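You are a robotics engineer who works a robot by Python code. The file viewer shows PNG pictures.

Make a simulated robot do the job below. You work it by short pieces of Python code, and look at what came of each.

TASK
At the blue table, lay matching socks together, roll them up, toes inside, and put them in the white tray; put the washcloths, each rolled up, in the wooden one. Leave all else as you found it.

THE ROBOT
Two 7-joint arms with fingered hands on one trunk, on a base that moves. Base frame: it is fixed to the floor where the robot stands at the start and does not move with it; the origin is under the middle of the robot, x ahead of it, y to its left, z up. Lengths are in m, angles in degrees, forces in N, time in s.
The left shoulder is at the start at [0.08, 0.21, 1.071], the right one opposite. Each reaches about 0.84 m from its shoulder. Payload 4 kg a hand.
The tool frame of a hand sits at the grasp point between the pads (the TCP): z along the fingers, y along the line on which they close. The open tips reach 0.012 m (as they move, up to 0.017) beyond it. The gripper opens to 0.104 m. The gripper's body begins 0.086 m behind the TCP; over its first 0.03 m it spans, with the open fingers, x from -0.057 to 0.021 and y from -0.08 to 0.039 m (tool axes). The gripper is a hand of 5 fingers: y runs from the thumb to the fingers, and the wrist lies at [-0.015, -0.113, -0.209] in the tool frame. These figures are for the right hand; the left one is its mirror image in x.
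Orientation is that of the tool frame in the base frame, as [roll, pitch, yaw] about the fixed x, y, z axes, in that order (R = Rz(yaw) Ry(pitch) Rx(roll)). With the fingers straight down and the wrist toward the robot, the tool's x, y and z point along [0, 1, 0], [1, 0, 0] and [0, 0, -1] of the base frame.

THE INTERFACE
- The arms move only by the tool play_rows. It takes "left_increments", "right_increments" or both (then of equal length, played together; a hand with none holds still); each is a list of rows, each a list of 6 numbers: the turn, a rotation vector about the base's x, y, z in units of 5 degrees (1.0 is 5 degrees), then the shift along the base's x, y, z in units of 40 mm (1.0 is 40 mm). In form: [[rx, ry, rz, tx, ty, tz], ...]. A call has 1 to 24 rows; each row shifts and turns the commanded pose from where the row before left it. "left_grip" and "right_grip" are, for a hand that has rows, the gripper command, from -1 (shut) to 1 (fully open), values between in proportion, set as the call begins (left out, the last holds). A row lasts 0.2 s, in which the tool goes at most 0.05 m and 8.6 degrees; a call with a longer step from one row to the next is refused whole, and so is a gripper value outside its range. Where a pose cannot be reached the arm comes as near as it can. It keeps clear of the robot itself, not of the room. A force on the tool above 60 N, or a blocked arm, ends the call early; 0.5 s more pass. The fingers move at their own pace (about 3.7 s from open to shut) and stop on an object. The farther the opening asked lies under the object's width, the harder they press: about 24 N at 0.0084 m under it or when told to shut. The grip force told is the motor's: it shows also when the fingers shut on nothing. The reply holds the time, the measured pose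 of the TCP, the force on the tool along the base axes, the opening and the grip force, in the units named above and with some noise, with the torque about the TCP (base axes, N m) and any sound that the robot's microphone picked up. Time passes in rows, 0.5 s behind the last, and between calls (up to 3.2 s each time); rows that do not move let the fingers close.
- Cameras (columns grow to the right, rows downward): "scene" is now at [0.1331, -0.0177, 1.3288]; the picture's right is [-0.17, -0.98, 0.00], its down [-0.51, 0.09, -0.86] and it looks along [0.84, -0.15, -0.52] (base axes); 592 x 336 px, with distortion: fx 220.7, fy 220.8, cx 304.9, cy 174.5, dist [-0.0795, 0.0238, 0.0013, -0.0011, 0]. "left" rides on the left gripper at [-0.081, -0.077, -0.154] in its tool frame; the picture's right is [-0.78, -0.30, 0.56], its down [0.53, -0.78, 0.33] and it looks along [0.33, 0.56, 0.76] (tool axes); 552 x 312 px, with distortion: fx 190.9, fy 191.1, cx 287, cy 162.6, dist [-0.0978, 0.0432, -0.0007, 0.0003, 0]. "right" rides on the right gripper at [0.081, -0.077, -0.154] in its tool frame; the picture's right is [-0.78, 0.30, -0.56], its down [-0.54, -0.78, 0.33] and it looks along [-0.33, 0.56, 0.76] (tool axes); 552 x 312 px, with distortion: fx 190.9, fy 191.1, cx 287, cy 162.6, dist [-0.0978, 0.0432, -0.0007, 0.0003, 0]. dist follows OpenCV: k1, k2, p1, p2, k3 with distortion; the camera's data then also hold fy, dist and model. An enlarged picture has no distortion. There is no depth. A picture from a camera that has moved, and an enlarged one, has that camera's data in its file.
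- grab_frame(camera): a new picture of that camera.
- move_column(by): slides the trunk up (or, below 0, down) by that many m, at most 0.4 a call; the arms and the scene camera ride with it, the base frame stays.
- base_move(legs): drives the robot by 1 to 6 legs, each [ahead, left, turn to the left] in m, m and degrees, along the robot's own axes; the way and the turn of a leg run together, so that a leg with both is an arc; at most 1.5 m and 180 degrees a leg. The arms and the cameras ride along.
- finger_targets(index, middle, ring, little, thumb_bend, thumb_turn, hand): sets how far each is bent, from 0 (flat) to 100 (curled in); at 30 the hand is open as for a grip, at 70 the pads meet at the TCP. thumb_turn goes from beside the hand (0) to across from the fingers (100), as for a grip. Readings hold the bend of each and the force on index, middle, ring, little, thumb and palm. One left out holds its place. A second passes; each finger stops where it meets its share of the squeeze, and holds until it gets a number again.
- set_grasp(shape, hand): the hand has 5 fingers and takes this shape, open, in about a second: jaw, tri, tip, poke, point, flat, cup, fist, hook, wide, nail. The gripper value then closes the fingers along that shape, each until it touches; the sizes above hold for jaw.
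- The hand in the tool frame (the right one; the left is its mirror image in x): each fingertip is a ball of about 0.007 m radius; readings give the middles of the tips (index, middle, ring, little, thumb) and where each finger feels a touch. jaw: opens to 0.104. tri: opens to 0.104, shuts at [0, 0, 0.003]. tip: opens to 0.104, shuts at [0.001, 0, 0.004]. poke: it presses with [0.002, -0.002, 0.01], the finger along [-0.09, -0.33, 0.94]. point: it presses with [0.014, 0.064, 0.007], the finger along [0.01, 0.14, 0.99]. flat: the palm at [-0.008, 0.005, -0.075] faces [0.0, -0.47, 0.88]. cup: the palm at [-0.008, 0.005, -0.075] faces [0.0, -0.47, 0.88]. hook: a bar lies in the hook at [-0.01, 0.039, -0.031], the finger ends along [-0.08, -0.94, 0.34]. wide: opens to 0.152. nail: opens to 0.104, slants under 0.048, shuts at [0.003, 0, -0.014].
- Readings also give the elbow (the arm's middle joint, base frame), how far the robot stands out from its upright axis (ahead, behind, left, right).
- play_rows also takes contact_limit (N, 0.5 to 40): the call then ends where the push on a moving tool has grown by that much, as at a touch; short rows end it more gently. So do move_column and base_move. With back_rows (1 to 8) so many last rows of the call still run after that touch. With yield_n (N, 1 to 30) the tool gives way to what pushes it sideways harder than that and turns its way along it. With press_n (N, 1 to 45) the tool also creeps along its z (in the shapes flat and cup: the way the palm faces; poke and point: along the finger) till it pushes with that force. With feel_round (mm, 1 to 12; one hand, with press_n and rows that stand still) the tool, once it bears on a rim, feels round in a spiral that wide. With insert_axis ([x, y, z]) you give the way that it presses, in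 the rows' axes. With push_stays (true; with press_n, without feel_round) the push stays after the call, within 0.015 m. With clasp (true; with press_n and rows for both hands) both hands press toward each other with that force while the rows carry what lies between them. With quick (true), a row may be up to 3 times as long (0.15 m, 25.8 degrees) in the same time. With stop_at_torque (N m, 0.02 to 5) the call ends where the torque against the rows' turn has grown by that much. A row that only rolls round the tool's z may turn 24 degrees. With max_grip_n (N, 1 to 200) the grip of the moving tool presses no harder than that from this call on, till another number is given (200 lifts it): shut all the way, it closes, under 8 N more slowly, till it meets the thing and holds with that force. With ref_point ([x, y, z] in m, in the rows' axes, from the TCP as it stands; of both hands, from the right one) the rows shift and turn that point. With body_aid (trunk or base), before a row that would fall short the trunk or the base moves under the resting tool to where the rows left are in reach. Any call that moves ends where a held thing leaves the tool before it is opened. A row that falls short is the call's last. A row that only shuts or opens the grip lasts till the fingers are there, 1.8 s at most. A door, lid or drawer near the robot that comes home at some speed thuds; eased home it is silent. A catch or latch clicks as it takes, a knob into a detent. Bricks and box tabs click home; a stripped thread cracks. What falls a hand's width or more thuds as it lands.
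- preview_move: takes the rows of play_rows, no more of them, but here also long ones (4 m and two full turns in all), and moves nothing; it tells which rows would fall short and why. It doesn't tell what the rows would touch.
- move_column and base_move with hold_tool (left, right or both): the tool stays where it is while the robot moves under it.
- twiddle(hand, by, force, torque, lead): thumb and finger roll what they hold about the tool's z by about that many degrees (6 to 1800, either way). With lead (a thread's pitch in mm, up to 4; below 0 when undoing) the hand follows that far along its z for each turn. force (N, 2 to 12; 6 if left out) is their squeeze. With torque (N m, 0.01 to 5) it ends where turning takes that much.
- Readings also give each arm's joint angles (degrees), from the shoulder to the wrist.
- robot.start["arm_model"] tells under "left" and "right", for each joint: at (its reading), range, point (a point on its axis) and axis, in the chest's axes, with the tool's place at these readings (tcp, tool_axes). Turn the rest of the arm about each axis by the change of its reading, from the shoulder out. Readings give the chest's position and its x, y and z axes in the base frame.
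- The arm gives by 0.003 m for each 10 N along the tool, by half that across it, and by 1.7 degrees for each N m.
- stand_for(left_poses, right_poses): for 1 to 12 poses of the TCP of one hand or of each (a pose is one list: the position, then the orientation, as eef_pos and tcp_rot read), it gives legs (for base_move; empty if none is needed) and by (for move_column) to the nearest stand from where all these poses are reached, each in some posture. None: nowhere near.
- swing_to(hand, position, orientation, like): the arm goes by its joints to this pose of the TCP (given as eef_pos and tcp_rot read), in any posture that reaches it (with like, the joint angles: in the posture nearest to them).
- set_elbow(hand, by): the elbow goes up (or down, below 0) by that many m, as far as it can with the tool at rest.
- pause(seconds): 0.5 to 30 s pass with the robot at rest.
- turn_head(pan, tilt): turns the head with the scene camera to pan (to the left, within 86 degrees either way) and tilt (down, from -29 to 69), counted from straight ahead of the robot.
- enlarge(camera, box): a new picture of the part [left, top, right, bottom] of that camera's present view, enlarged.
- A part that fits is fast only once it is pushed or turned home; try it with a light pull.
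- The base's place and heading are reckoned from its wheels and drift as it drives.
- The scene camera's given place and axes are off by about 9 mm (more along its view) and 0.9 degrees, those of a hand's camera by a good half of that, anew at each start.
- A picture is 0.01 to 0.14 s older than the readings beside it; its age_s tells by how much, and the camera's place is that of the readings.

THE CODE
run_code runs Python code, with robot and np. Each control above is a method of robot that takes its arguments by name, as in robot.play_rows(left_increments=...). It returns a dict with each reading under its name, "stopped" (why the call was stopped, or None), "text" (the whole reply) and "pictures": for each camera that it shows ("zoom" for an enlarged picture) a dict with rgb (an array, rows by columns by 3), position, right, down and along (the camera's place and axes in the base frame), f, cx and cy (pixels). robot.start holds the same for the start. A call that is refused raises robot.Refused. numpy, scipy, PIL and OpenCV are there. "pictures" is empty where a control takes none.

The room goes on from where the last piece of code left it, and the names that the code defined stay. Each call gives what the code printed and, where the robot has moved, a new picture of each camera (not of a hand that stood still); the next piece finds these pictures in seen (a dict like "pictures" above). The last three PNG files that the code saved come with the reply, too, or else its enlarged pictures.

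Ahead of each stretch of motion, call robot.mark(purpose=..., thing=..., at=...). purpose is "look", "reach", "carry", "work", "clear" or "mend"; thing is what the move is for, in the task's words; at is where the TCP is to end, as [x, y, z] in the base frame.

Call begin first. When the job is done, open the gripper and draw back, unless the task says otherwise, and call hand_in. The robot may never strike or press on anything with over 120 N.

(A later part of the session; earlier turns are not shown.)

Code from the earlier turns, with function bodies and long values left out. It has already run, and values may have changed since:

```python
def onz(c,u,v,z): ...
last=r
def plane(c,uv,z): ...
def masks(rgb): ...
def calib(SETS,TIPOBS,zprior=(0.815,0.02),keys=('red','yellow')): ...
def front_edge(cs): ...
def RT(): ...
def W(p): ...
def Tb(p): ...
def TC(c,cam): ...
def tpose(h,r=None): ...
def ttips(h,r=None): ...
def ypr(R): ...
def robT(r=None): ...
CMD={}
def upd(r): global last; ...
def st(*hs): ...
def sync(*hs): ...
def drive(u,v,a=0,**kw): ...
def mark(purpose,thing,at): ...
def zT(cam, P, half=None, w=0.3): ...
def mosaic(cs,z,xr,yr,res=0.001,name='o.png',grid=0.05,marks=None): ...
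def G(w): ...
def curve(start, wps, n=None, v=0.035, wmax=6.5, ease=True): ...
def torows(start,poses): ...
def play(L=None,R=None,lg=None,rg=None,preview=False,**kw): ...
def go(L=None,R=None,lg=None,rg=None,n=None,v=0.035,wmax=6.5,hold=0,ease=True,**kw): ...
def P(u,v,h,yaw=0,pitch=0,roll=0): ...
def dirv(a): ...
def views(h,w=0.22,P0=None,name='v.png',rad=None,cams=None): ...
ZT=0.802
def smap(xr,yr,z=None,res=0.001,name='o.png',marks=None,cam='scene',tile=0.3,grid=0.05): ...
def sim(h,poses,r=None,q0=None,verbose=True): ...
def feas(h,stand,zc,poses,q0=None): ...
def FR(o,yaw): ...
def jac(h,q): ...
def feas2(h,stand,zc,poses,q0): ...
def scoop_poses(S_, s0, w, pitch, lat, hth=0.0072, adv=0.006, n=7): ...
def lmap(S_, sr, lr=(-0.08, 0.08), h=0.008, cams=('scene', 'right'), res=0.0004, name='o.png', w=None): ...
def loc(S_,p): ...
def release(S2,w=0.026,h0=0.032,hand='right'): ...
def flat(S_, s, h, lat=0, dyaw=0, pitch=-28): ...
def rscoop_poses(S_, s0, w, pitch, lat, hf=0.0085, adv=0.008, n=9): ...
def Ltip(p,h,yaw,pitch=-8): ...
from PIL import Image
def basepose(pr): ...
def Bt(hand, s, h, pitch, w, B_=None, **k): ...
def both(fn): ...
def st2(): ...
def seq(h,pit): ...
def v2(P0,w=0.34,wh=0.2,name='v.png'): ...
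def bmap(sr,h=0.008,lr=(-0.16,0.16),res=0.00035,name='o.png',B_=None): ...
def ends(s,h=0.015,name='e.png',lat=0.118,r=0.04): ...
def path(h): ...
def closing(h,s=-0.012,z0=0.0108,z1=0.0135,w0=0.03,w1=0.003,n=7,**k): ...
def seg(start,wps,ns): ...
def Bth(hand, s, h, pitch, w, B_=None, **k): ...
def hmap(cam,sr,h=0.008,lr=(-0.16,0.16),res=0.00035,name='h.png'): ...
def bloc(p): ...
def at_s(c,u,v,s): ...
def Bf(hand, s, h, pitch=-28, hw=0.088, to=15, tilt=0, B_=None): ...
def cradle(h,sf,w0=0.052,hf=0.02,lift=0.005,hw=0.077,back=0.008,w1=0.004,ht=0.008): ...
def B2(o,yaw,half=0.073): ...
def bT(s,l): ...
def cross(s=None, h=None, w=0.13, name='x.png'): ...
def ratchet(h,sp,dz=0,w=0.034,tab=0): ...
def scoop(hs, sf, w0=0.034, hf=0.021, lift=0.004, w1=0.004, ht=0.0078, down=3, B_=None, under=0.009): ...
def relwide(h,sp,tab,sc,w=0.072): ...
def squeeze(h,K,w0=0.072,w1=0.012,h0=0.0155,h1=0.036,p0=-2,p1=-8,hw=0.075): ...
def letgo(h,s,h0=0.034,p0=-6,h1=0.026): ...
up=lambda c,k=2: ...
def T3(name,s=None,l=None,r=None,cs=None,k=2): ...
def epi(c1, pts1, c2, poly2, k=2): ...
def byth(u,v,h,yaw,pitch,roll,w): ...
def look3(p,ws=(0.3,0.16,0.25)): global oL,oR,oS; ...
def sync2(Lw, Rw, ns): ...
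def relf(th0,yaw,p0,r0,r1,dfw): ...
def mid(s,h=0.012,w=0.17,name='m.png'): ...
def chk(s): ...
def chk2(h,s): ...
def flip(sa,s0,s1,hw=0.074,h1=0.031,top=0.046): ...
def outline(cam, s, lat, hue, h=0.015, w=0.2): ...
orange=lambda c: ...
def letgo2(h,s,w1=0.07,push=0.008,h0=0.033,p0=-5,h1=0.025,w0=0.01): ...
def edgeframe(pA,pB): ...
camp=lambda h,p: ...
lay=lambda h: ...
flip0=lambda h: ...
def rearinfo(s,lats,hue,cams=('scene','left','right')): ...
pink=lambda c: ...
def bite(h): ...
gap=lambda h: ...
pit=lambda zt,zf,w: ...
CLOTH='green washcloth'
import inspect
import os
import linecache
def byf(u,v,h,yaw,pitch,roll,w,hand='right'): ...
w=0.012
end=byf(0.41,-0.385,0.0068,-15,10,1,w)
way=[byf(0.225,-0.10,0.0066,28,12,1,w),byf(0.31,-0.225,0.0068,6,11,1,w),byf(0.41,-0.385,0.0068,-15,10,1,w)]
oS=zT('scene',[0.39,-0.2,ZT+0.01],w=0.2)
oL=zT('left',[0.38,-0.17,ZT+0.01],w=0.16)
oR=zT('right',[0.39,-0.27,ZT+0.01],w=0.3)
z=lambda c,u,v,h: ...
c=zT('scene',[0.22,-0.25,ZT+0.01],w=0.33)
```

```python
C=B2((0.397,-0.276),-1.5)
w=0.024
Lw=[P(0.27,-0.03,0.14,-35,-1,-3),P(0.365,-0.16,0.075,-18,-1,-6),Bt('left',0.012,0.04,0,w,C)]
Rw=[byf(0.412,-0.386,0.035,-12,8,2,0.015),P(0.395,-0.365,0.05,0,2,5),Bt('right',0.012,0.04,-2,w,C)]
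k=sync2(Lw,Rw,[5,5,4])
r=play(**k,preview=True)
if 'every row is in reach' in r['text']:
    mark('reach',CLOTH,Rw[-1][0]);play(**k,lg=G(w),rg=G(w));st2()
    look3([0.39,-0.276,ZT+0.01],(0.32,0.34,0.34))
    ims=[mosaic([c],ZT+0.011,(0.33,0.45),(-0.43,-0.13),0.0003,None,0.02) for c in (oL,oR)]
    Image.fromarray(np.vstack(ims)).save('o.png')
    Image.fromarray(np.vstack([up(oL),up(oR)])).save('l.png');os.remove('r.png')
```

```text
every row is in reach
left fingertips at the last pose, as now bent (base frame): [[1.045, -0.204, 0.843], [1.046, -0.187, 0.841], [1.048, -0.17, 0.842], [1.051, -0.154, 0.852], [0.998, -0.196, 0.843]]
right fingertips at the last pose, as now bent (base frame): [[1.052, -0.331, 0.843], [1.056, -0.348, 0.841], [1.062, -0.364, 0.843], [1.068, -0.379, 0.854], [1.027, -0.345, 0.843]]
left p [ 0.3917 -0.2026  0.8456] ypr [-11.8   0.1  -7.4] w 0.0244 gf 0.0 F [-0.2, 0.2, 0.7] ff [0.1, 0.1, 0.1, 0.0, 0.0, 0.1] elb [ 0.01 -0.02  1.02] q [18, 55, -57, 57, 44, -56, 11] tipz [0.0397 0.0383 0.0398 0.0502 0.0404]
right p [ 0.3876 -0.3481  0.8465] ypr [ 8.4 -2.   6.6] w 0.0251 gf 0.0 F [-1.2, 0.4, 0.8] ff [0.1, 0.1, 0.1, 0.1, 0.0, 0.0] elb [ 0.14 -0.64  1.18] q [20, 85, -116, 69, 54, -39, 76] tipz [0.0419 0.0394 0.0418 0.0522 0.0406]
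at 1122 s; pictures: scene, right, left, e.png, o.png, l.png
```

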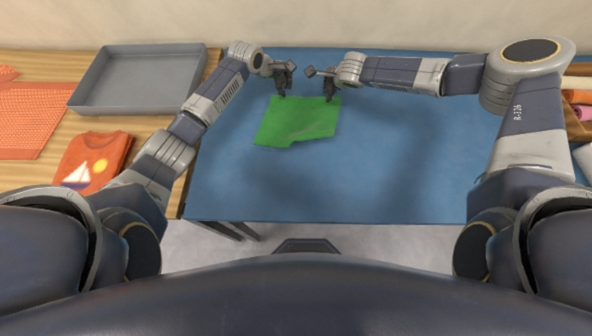

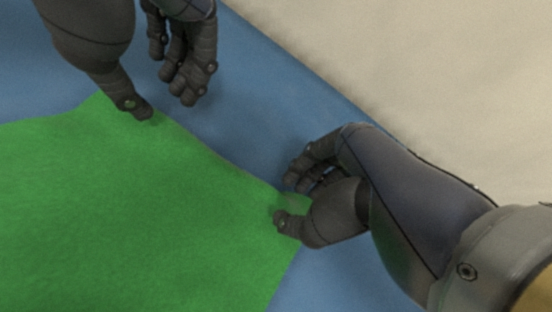

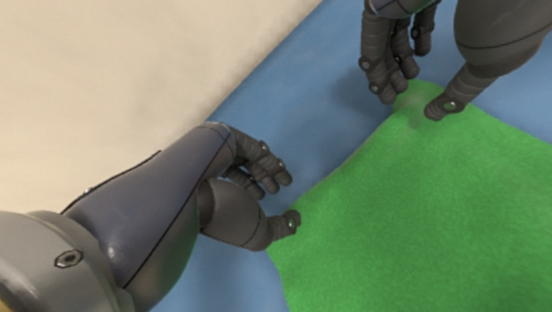

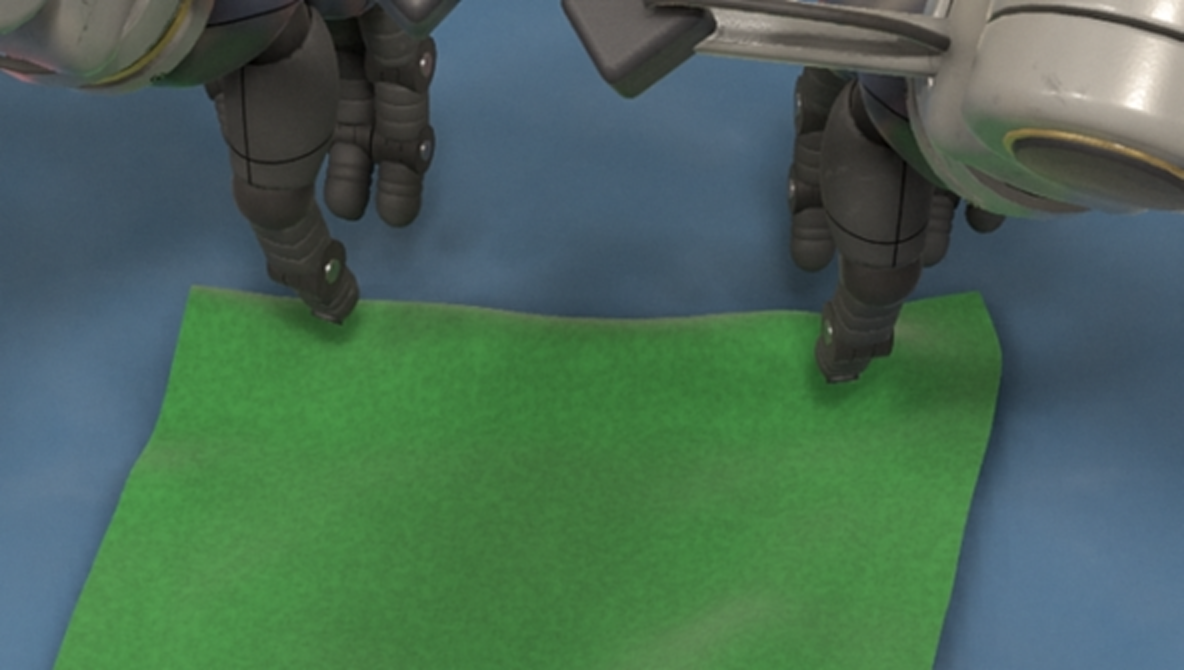

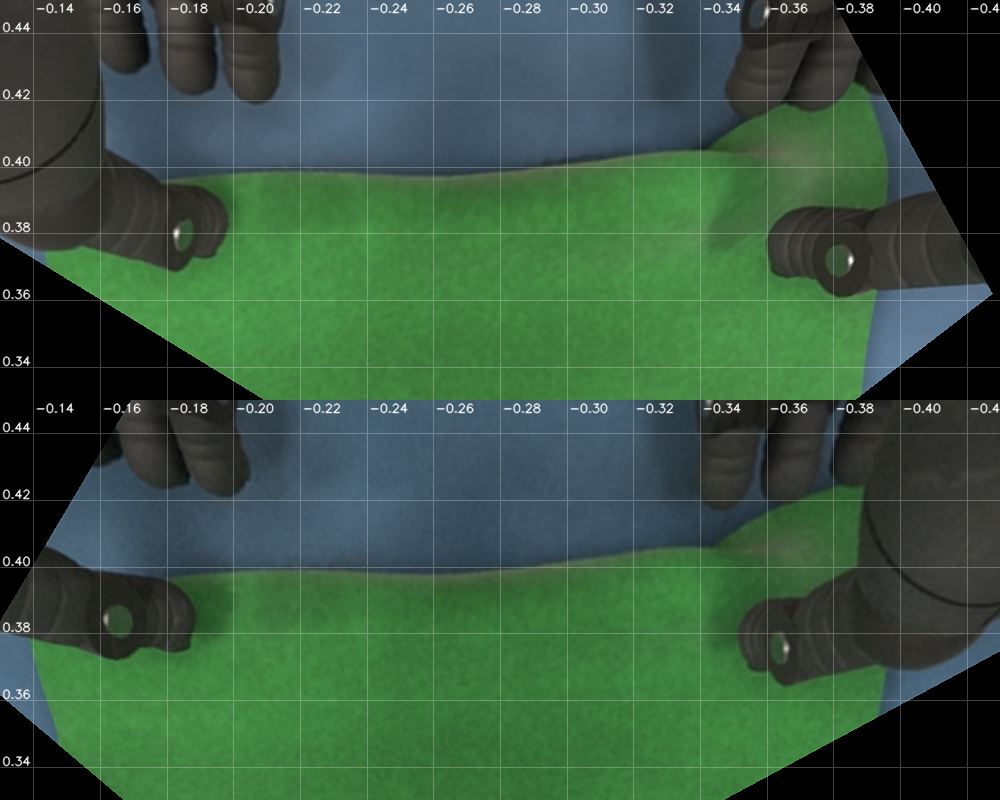

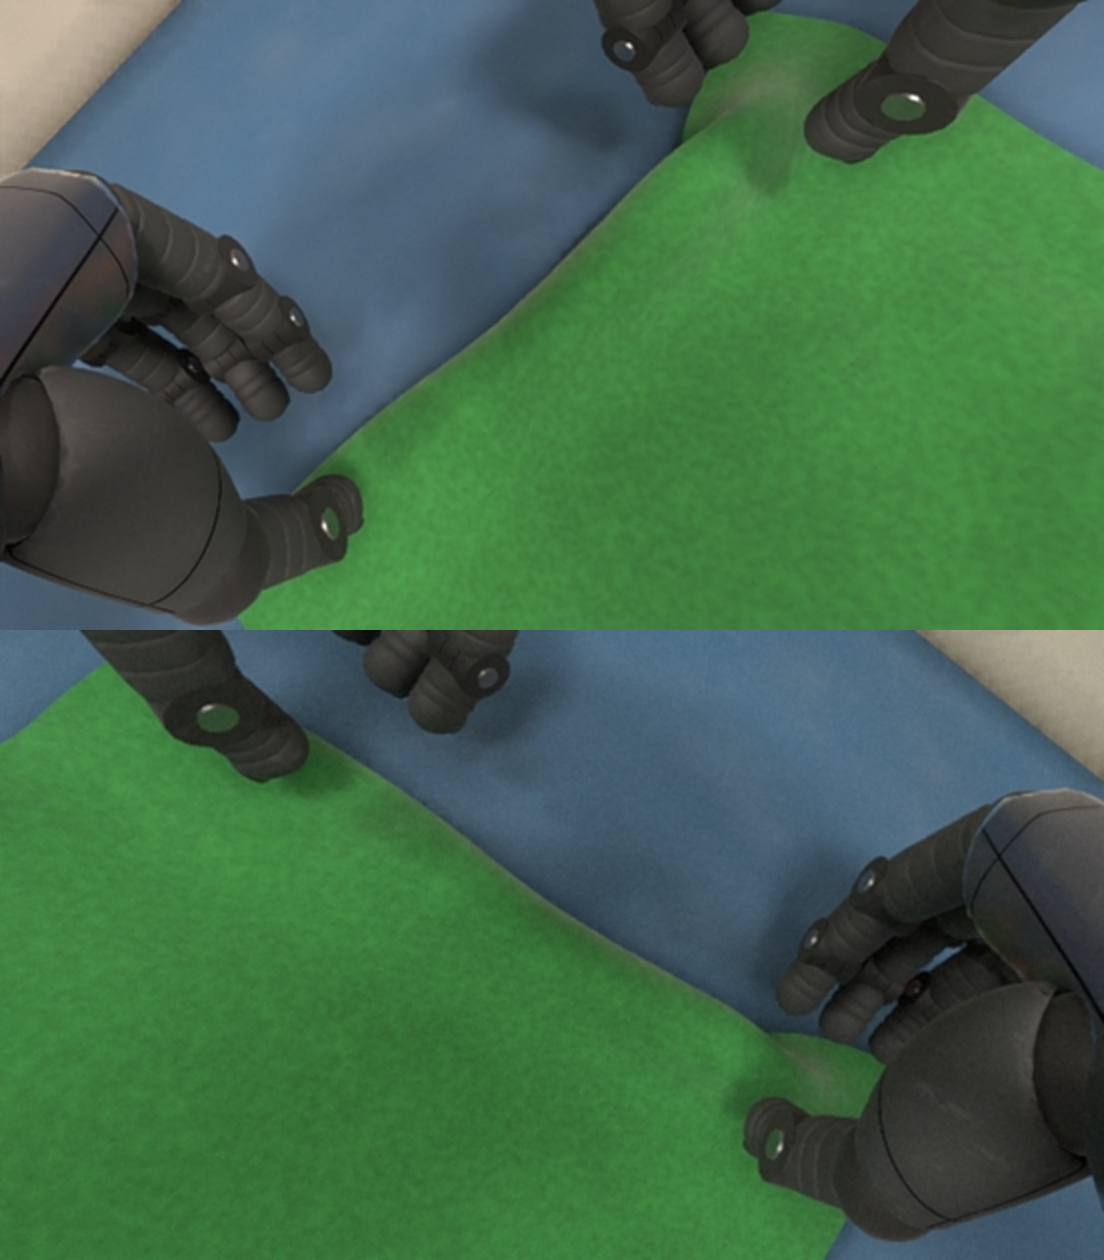

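```python
for h in ('left','right'): print(np.round(ttips(h)-[0,0,ZT],4))
Lw=[Bt('left',0.011,0.02,0,w,C),Bt('left',0.009,0.0076,1,w,C)]
Rw=[Bt('right',0.018,0.02,-2,w,C),Bt('right',0.017,0.0075,-2,w,C)]
mark('reach',CLOTH,Rw[-1][0]);play(**sync2(Lw,Rw,[2,2]));st2()
cross(w=0.13,name='x0.png')
for h in ('left','right'): print(np.round(ttips(h)-[0,0,ZT],4))
```

```text
[[ 0.4088 -0.2126  0.0397]
 [ 0.4119 -0.1963  0.0383]
 [ 0.4178 -0.1787  0.0398]
 [ 0.4228 -0.1635  0.0502]
 [ 0.3717 -0.1987  0.0404]]
[[ 0.4063 -0.3386  0.0419]
 [ 0.4082 -0.3553  0.0394]
 [ 0.4114 -0.3726  0.0418]
 [ 0.4156 -0.3887  0.0522]
 [ 0.3675 -0.3503  0.0406]]
left p [ 0.3891 -0.2021  0.8154] ypr [-11.5   0.7  -7.6] w 0.0245 gf 0.1 F [-1.3, 0.6, 3.1] ff [0.0, 0.0, 0.0, 0.0, 0.1, 0.0] elb [ 0.01 -0.02  1.01] q [17, 53, -58, 54, 44, -52, 10] tipz [0.0093 0.0079 0.0093 0.0196 0.0105]
right p [ 0.3927 -0.3487  0.8152] ypr [ 8.4 -2.   6.6] w 0.0253 gf 0.1 F [-0.3, 0.3, 4.8] ff [0.0, 0.0, 0.0, 0.0, 0.1, 0.2] elb [ 0.14 -0.63  1.16] q [19, 80, -116, 64, 52, -36, 76] tipz [0.0106 0.0081 0.0105 0.0209 0.0093]
[[ 0.4062 -0.212   0.0093]
 [ 0.4092 -0.1957  0.0079]
 [ 0.415  -0.1781  0.0093]
 [ 0.42   -0.1628  0.0196]
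 [ 0.369  -0.1983  0.0105]]
[[ 0.4114 -0.3393  0.0106]
 [ 0.4132 -0.3559  0.0081]
 [ 0.4165 -0.3732  0.0105]
 [ 0.4206 -0.3894  0.0209]
 [ 0.3726 -0.351   0.0093]]
at 1123 s; pictures: scene, right, left, x0.png
```

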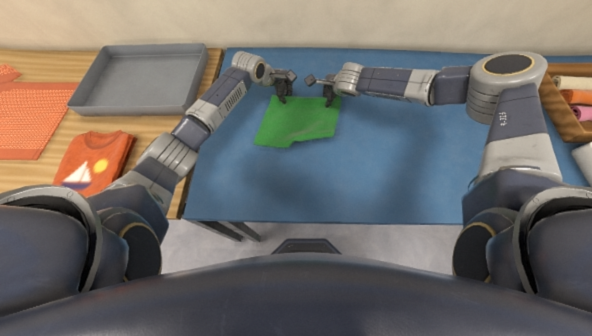

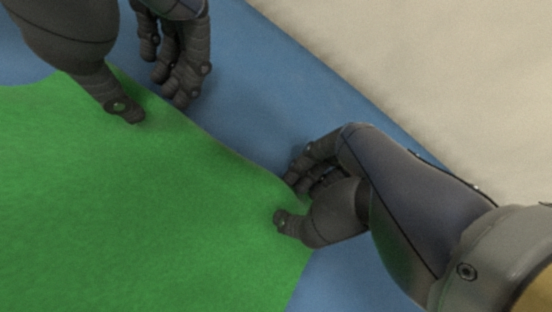

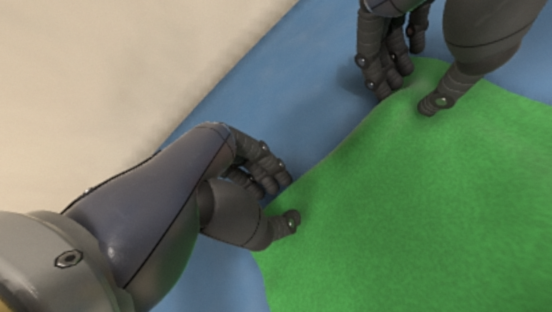

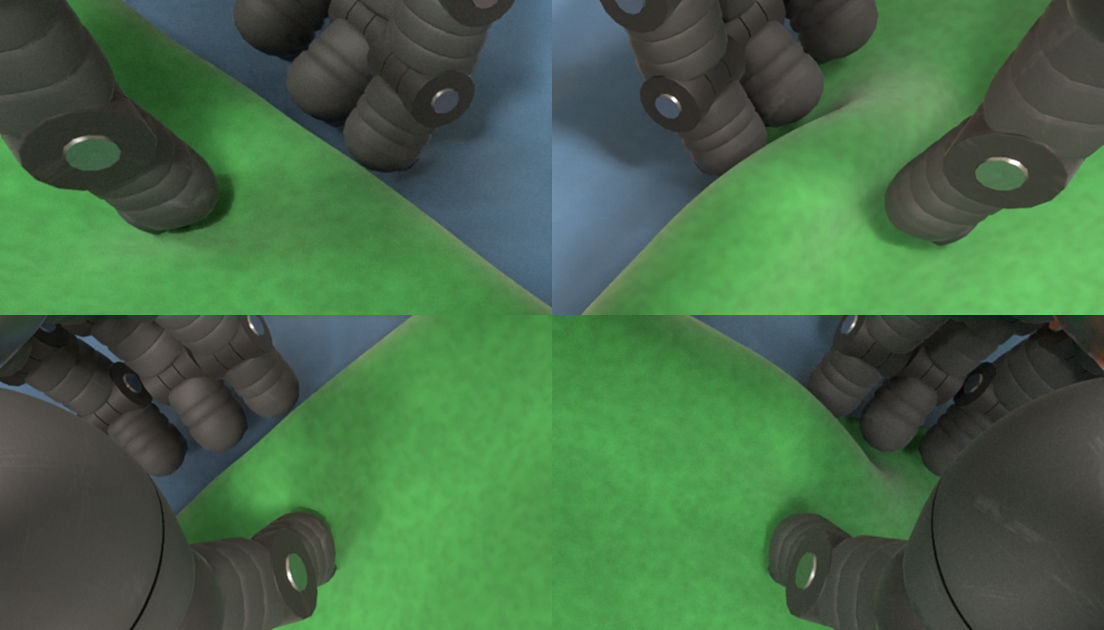

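```python
B=B2((0.178,-0.304),6.0)
mark('work',CLOTH,B('right',0.212,0.255)[0])
play(**both(lambda h:[CMD[h]]*6),lg=-1,rg=-1,max_grip_n=9)
st2();print(gap('left'),gap('right'));cross(w=0.13,name='x0.png')
way=lambda h:[B2((0.39,-0.277),0)(h,-0.005,0.05,-2),B2((0.39,-0.28),4)(h,0,0.16,0),B(h,0.212,0.255,0)]
k=sync2(way('left'),way('right'),[3,4,5]);r=play(**k,preview=True)
```

```text
left p [ 0.3889 -0.2024  0.8162] ypr [-11.5   0.6  -7.6] w 0.0 gf 9.1 F [-1.1, 0.0, 4.5] ff [0.0, 0.0, 0.0, 0.0, 0.0, 0.0] elb [ 0.01 -0.02  1.01] q [17, 53, -58, 54, 44, -52, 10] tipz [0.0103 0.0095 0.01   0.0207 0.0109]
right p [ 0.3923 -0.3484  0.8161] ypr [ 8.4 -2.1  6.6] w 0.0 gf 8.9 F [-1.3, 0.6, 6.3] ff [0.1, 0.1, 0.0, 0.0, 0.0, 0.1] elb [ 0.14 -0.63  1.16] q [19, 80, -116, 64, 52, -36, 76] tipz [0.0104 0.0095 0.0093 0.0212 0.0098]
0.0155 0.017599999999999998
every row is in reach
left fingertips at the last pose, as now bent (base frame): [[1.016, -0.211, 1.054], [1.016, -0.193, 1.052], [1.011, -0.177, 1.053], [1.012, -0.161, 1.064], [1.001, -0.207, 1.053]]
right fingertips at the last pose, as now bent (base frame): [[1.05, -0.337, 1.054], [1.057, -0.353, 1.053], [1.061, -0.371, 1.053], [1.069, -0.385, 1.065], [1.037, -0.35, 1.054]]
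at 1126 s; pictures: scene, right, left, x0.png
```

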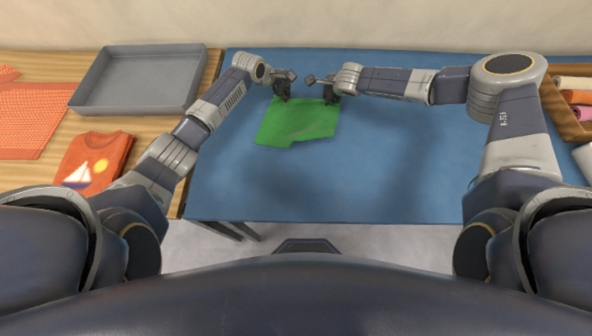

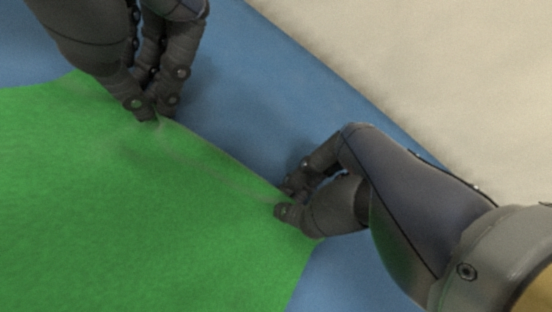

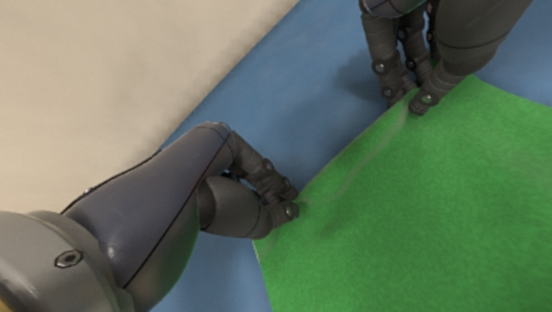

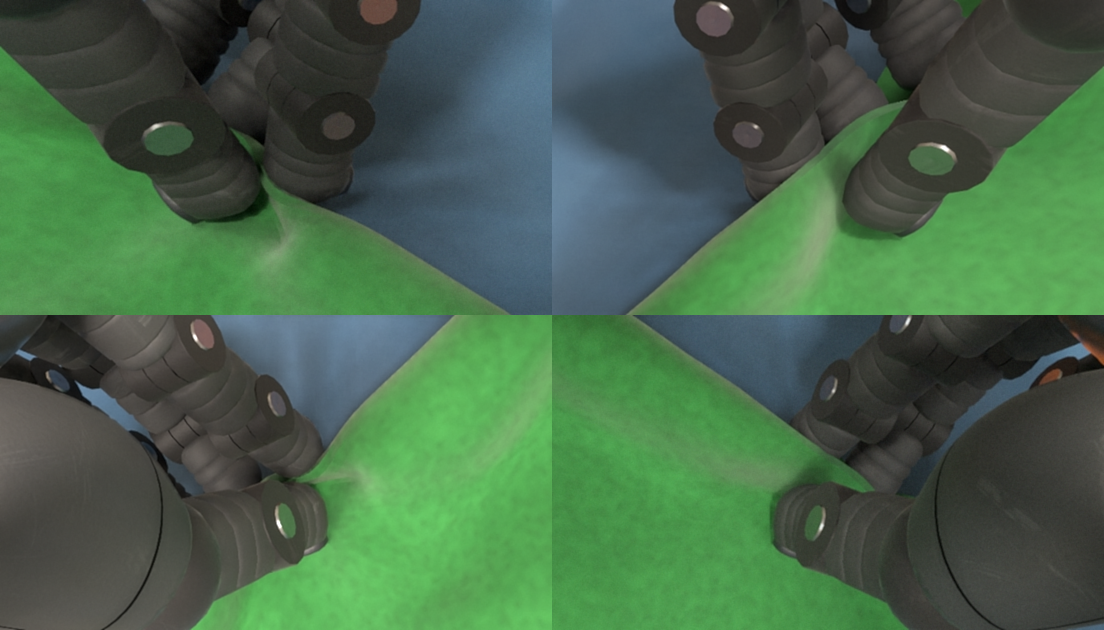

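```python
p=tpose('left')[0]-[0,0,0.003]
a=zT('right',p,w=0.06);b=zT('left',p,w=0.06);c=zT('scene',p+[0,0.02,0],w=0.1)
Image.fromarray(up(a)).save('r.png');Image.fromarray(up(b)).save('l.png');Image.fromarray(up(c)).save('e.png')
print(bite('left').round(4)); print(bite('right').round(4)); print(last['left_bend'],last['right_bend'])
```

```text
[[-0.0064  0.0019  0.0048]
 [ 0.0115  0.0039  0.0032]
 [ 0.0282 -0.0001  0.0005]
 [ 0.0424  0.002  -0.0122]
 [-0.0007 -0.0126  0.0036]]
[[ 0.0075  0.004   0.0047]
 [-0.0097  0.0042  0.0037]
 [-0.0283  0.0002  0.0016]
 [-0.0432  0.0026 -0.0121]
 [ 0.0008 -0.0135  0.0039]]
[70.0, 71.0, 71.0, 72.0, 70.0, 100.0] [69.0, 71.0, 72.0, 72.0, 70.0, 100.0]
at 1126 s; pictures: r.png, l.png, e.png
```

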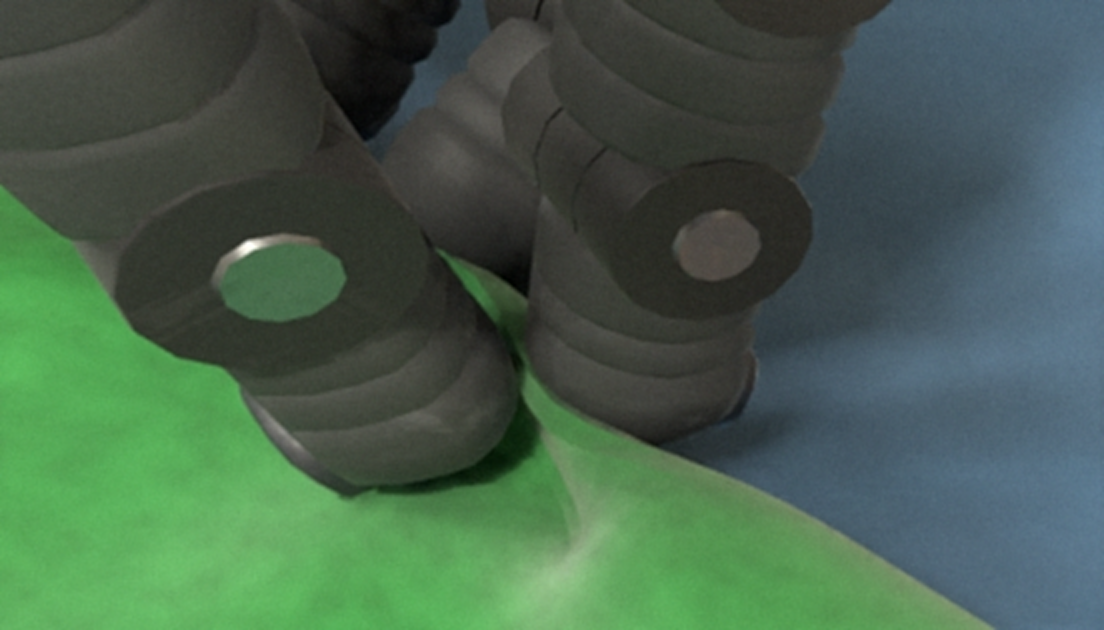

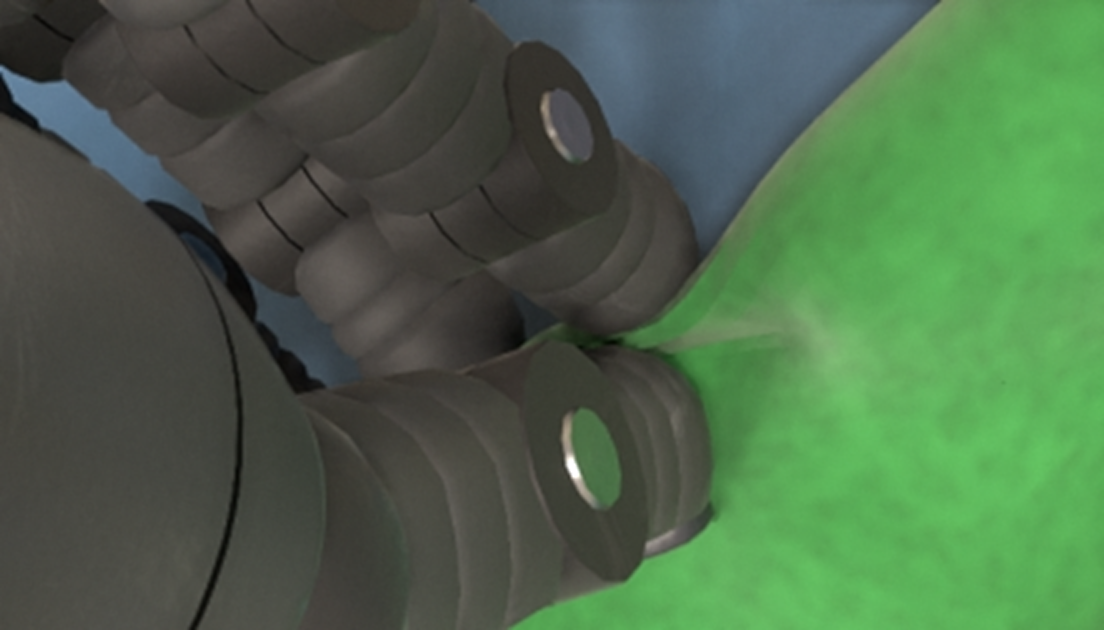

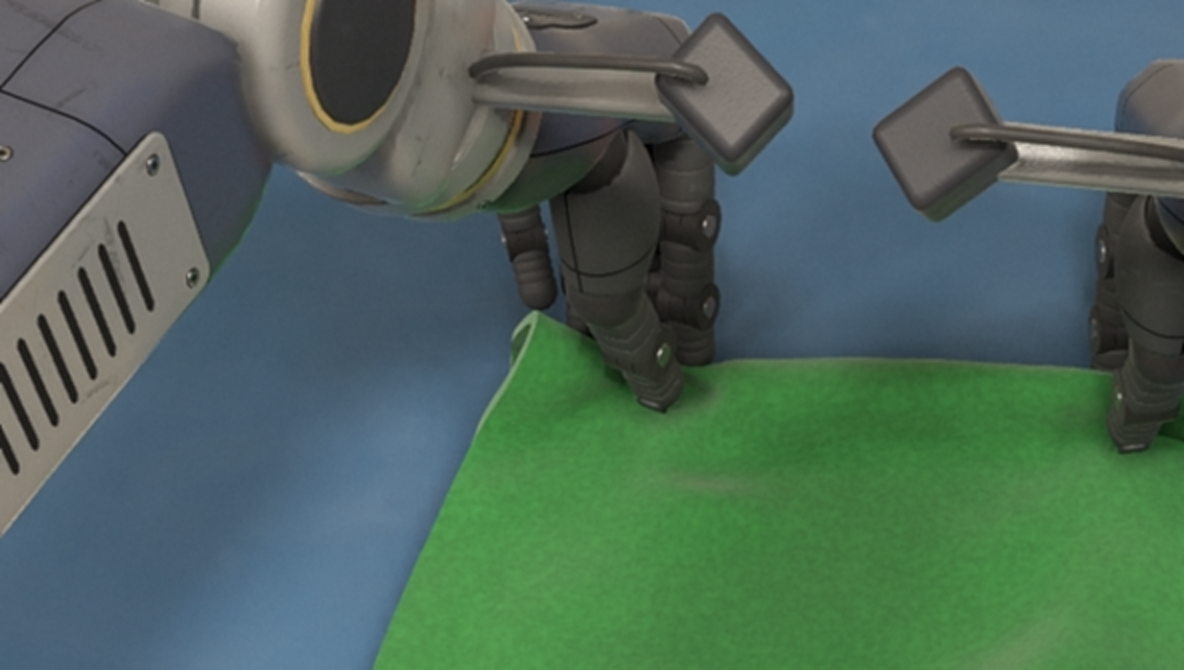

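```python
mark('mend',CLOTH,CMD['left'][0])
w=0.028
rows=[]
for i in range(1,7):
    ww=min(w,0.0056*(i-0.3));g=i/6;zf=0.009+0.001*g;zt=0.011+0.008*np.sin(np.pi*g*0.75)
    rows.append(Bt('left',-0.007+0.004*g,zf,pit(zt,zf,ww),ww,C))
rows+=[Bt('left',-0.003,0.009,0,w,C),Bt('left',-0.003,0.0086,-5.5,w,C)]
play(L=rows,lg=G(w));st('left');print(np.round(ttips('left')-[0,0,ZT],4));cross(w=0.1,name='x0.png')
```

```text
Traceback (most recent call last):
  File "code320", line 8, in <module>
    play(L=rows,lg=G(w));st('left');print(np.round(ttips('left')-[0,0,ZT],4));cross(w=0.1,name='x0.png')
    ~~~~^^^^^^^^^^^^^^^^
  File "code17", line 34, in play
    r=upd(robot.play_rows(**a,**kw))
          ~~~~~~~~~~~~~~~^^^^^^^^^^
Refused: row 1 steps farther than a row can; nothing moved
at 1126 s; pictures: scene
```

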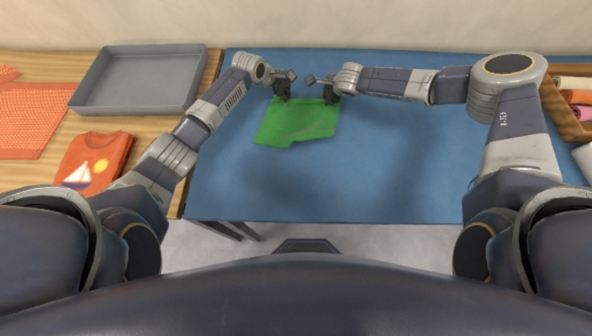

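```python
mark('mend',CLOTH,CMD['left'][0])
rows=[]
for i,p in enumerate((7,12,14,14,12,7),1):
    ww=min(w,0.0056*(i-0.3));g=i/6
    rows.append(Bt('left',-0.007+0.004*g,0.009+0.001*g,p,ww,C))
rows+=[Bt('left',-0.003,0.009,0,w,C),Bt('left',-0.003,0.0086,-5.5,w,C)]
play(L=rows,lg=G(w));st('left');print(np.round(ttips('left')-[0,0,ZT],4));cross(w=0.1,name='x0.png')
```

```text
left p [ 0.3747 -0.2016  0.815 ] ypr [-11.6  -5.6  -6. ] w 0.0246 gf 1.3 F [-0.2, -0.2, 4.0] ff [0.0, 0.0, 0.1, 0.0, 0.0, 0.0] elb [-0.02 -0.01  0.99] q [23, 47, -61, 64, 37, -48, 14] tipz [0.0126 0.0099 0.0113 0.0218 0.0091]
[[ 0.3932 -0.2118  0.0126]
 [ 0.396  -0.1952  0.0099]
 [ 0.3956 -0.1788  0.0113]
 [ 0.4007 -0.1617  0.0218]
 [ 0.3606 -0.2006  0.0091]]
at 1128 s; pictures: scene, left, x0.png
```

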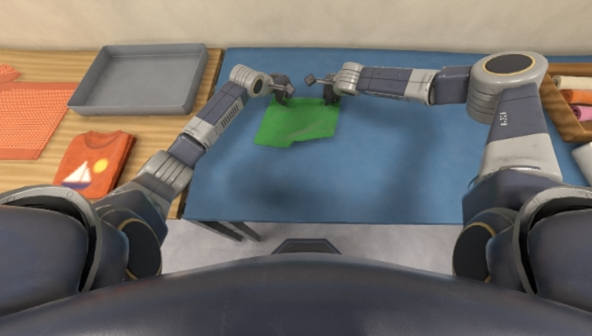

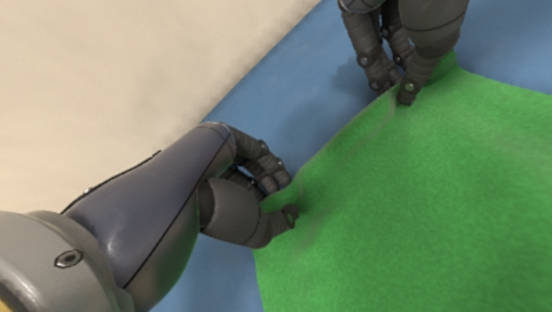

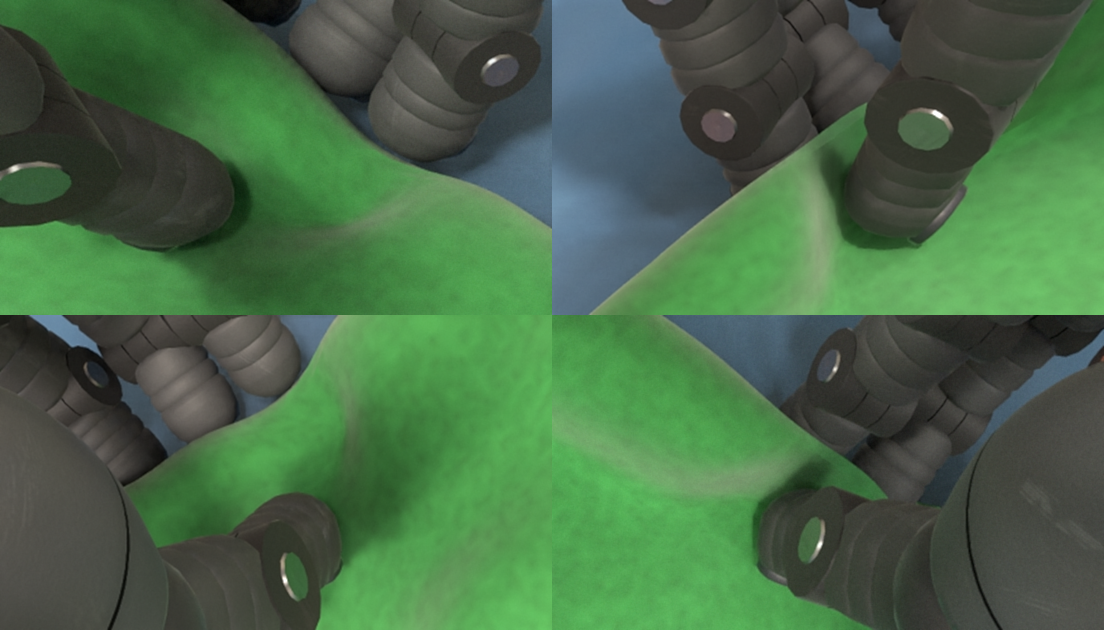

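```python
rows=[]
for i in range(1,7):
    ww=max(0.002,0.026-0.0056*(i-0.3));g=min(1,i/5)
    rows.append(Bt('left',-0.003-0.005*g,0.0074,-3.5-2*g,ww,C))
play(L=rows,lg=-1,max_grip_n=9);st('left');print(np.round(ttips('left')-[0,0,ZT],4),gap('left'),gap('right'));cross(w=0.1,name='x0.png')
```

```text
left p [ 0.3819 -0.2018  0.8137] ypr [-11.7  -5.2  -6.1] w 0.0133 gf 9.0 F [-1.4, -0.5, 2.1] ff [0.1, 0.0, 0.0, 0.0, 0.0, 0.1] elb [-0.02 -0.02  0.99] q [22, 48, -60, 61, 38, -48, 13] tipz [0.01   0.0079 0.0086 0.0201 0.0091]
[[ 0.3932 -0.2108  0.01  ]
 [ 0.3976 -0.1944  0.0079]
 [ 0.3978 -0.1773  0.0086]
 [ 0.4022 -0.1613  0.0201]
 [ 0.3742 -0.2011  0.0091]] 0.02095 0.0173
at 1130 s; pictures: scene, left, x0.png
```

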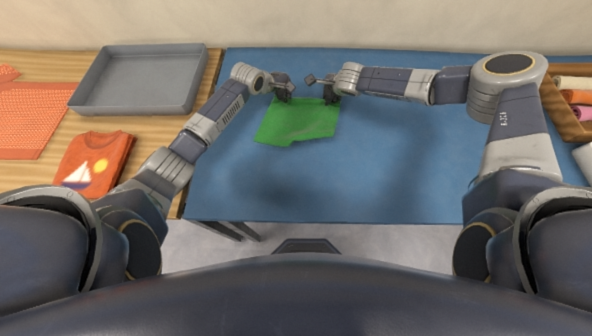

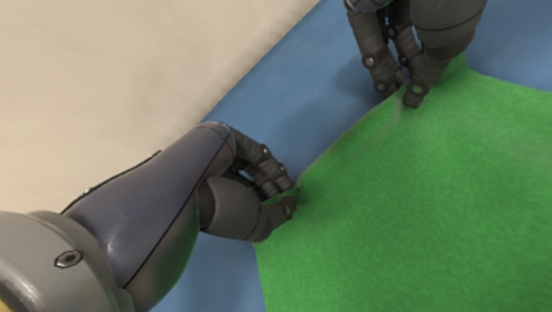

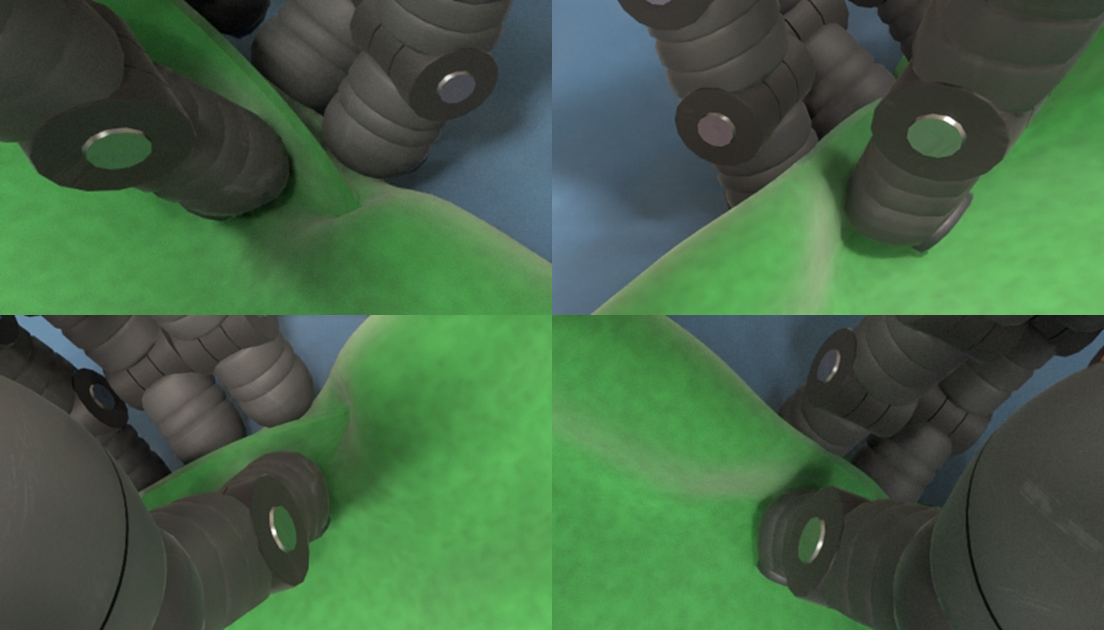

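```python
mark('work',CLOTH,B('right',0.212,0.255)[0])
M0=B2((0.387,-0.276),1.0)
Lw=[(CMD['left'][0]+[0.001,0,0.006],CMD['left'][1]),M0('left',0,0.055,-2)]
Rw=[(CMD['right'][0]+[0,0,0.005],CMD['right'][1]),M0('right',0,0.055,-2)]
play(**sync2(Lw,Rw,[2,4]))
st2();print(gap('left'),gap('right'));cross(w=0.13,name='x0.png')
```

```text
left p [ 0.3855 -0.2023  0.8569] ypr [-9.  -1.8 -6.9] w 0.0113 gf 8.5 F [0.9, -1.4, -0.3] ff [0.1, 0.0, 0.1, 0.0, 0.1, 0.1] elb [ 0.   -0.01  1.01] q [20, 53, -58, 63, 39, -57, 17] tipz [0.0528 0.0498 0.0511 0.0619 0.0536]
right p [ 0.3883 -0.3488  0.8579] ypr [10.9 -1.9  6.5] w 0.0 gf 8.9 F [0.4, 1.1, -0.3] ff [0.0, 0.0, 0.1, 0.1, 0.0, 0.0] elb [ 0.13 -0.64  1.19] q [21, 86, -115, 70, 57, -38, 71] tipz [0.0522 0.0506 0.0511 0.0631 0.0517]
0.017499999999999998 0.0173
at 1132 s; pictures: scene, right, left, x0.png
```

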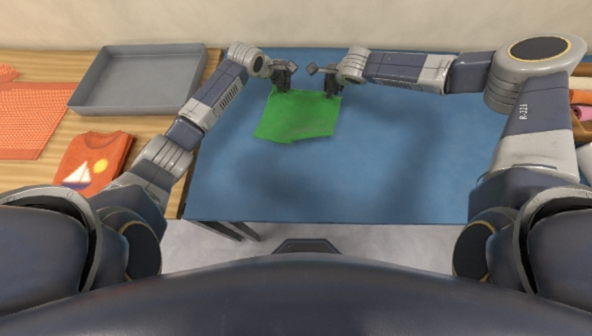

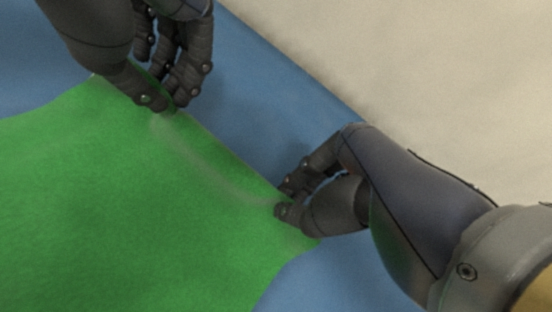

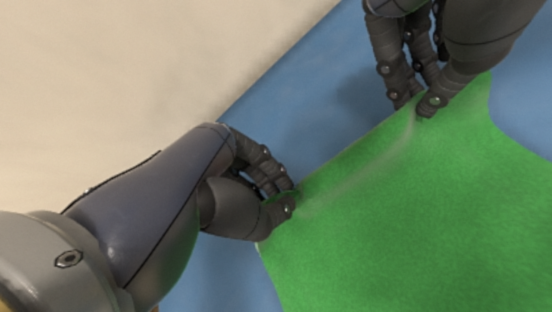

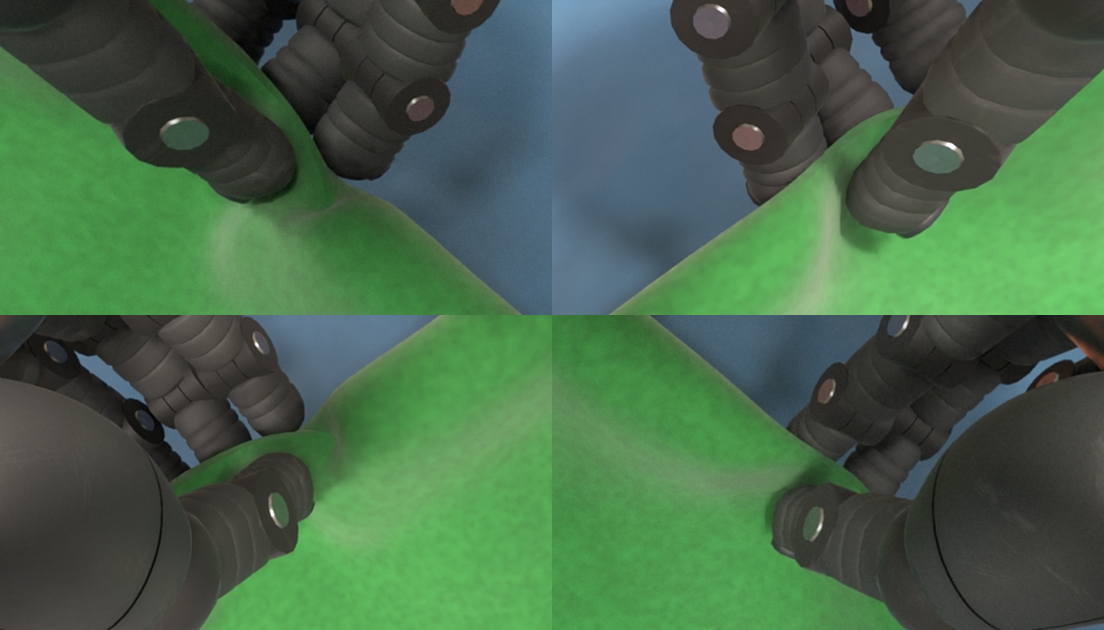

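```python
way=lambda h:[B2((0.385,-0.279),4)(h,0,0.16,0),B(h,0.212,0.255,0)]
k=sync2(way('left'),way('right'),[4,5]);r=play(**k,preview=True)
if 'every row is in reach' in r['text']:
    play(**k);st2();print(gap('left'),gap('right'))
    look3(B('left',0.215,0.17,hw=0)[0],(0.5,0.36,0.36))
```

```text
every row is in reach
left fingertips at the last pose, as now bent (base frame): [[1.026, -0.21, 1.055], [1.024, -0.193, 1.052], [1.019, -0.177, 1.053], [1.019, -0.16, 1.064], [1.007, -0.206, 1.056]]
right fingertips at the last pose, as now bent (base frame): [[1.05, -0.337, 1.054], [1.057, -0.354, 1.053], [1.061, -0.371, 1.053], [1.07, -0.385, 1.065], [1.037, -0.35, 1.054]]
left p [ 0.3815 -0.2088  1.0573] ypr [-4.1  0.2 -7.4] w 0.0113 gf 9.2 F [-1.3, -1.5, -0.6] ff [0.1, 0.1, 0.0, 0.0, 0.1, 0.0] elb [ 0.06 -0.01  1.11] q [16, 75, -50, 69, 46, -83, 28] tipz [0.2529 0.2497 0.251  0.2616 0.2542]
right p [ 0.3969 -0.3538  1.0584] ypr [15.8 -0.1  6.8] w 0.0 gf 9.2 F [-0.7, -0.4, 0.8] ff [0.0, 0.1, 0.1, 0.0, 0.0, 0.0] elb [ 0.11 -0.66  1.29] q [26, 106, -99, 70, 90, -54, 43] tipz [0.2526 0.2509 0.2515 0.2633 0.2528]
0.017499999999999998 0.0161
at 1137 s; pictures: scene, right, left, e.png, l.png, r.png
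```

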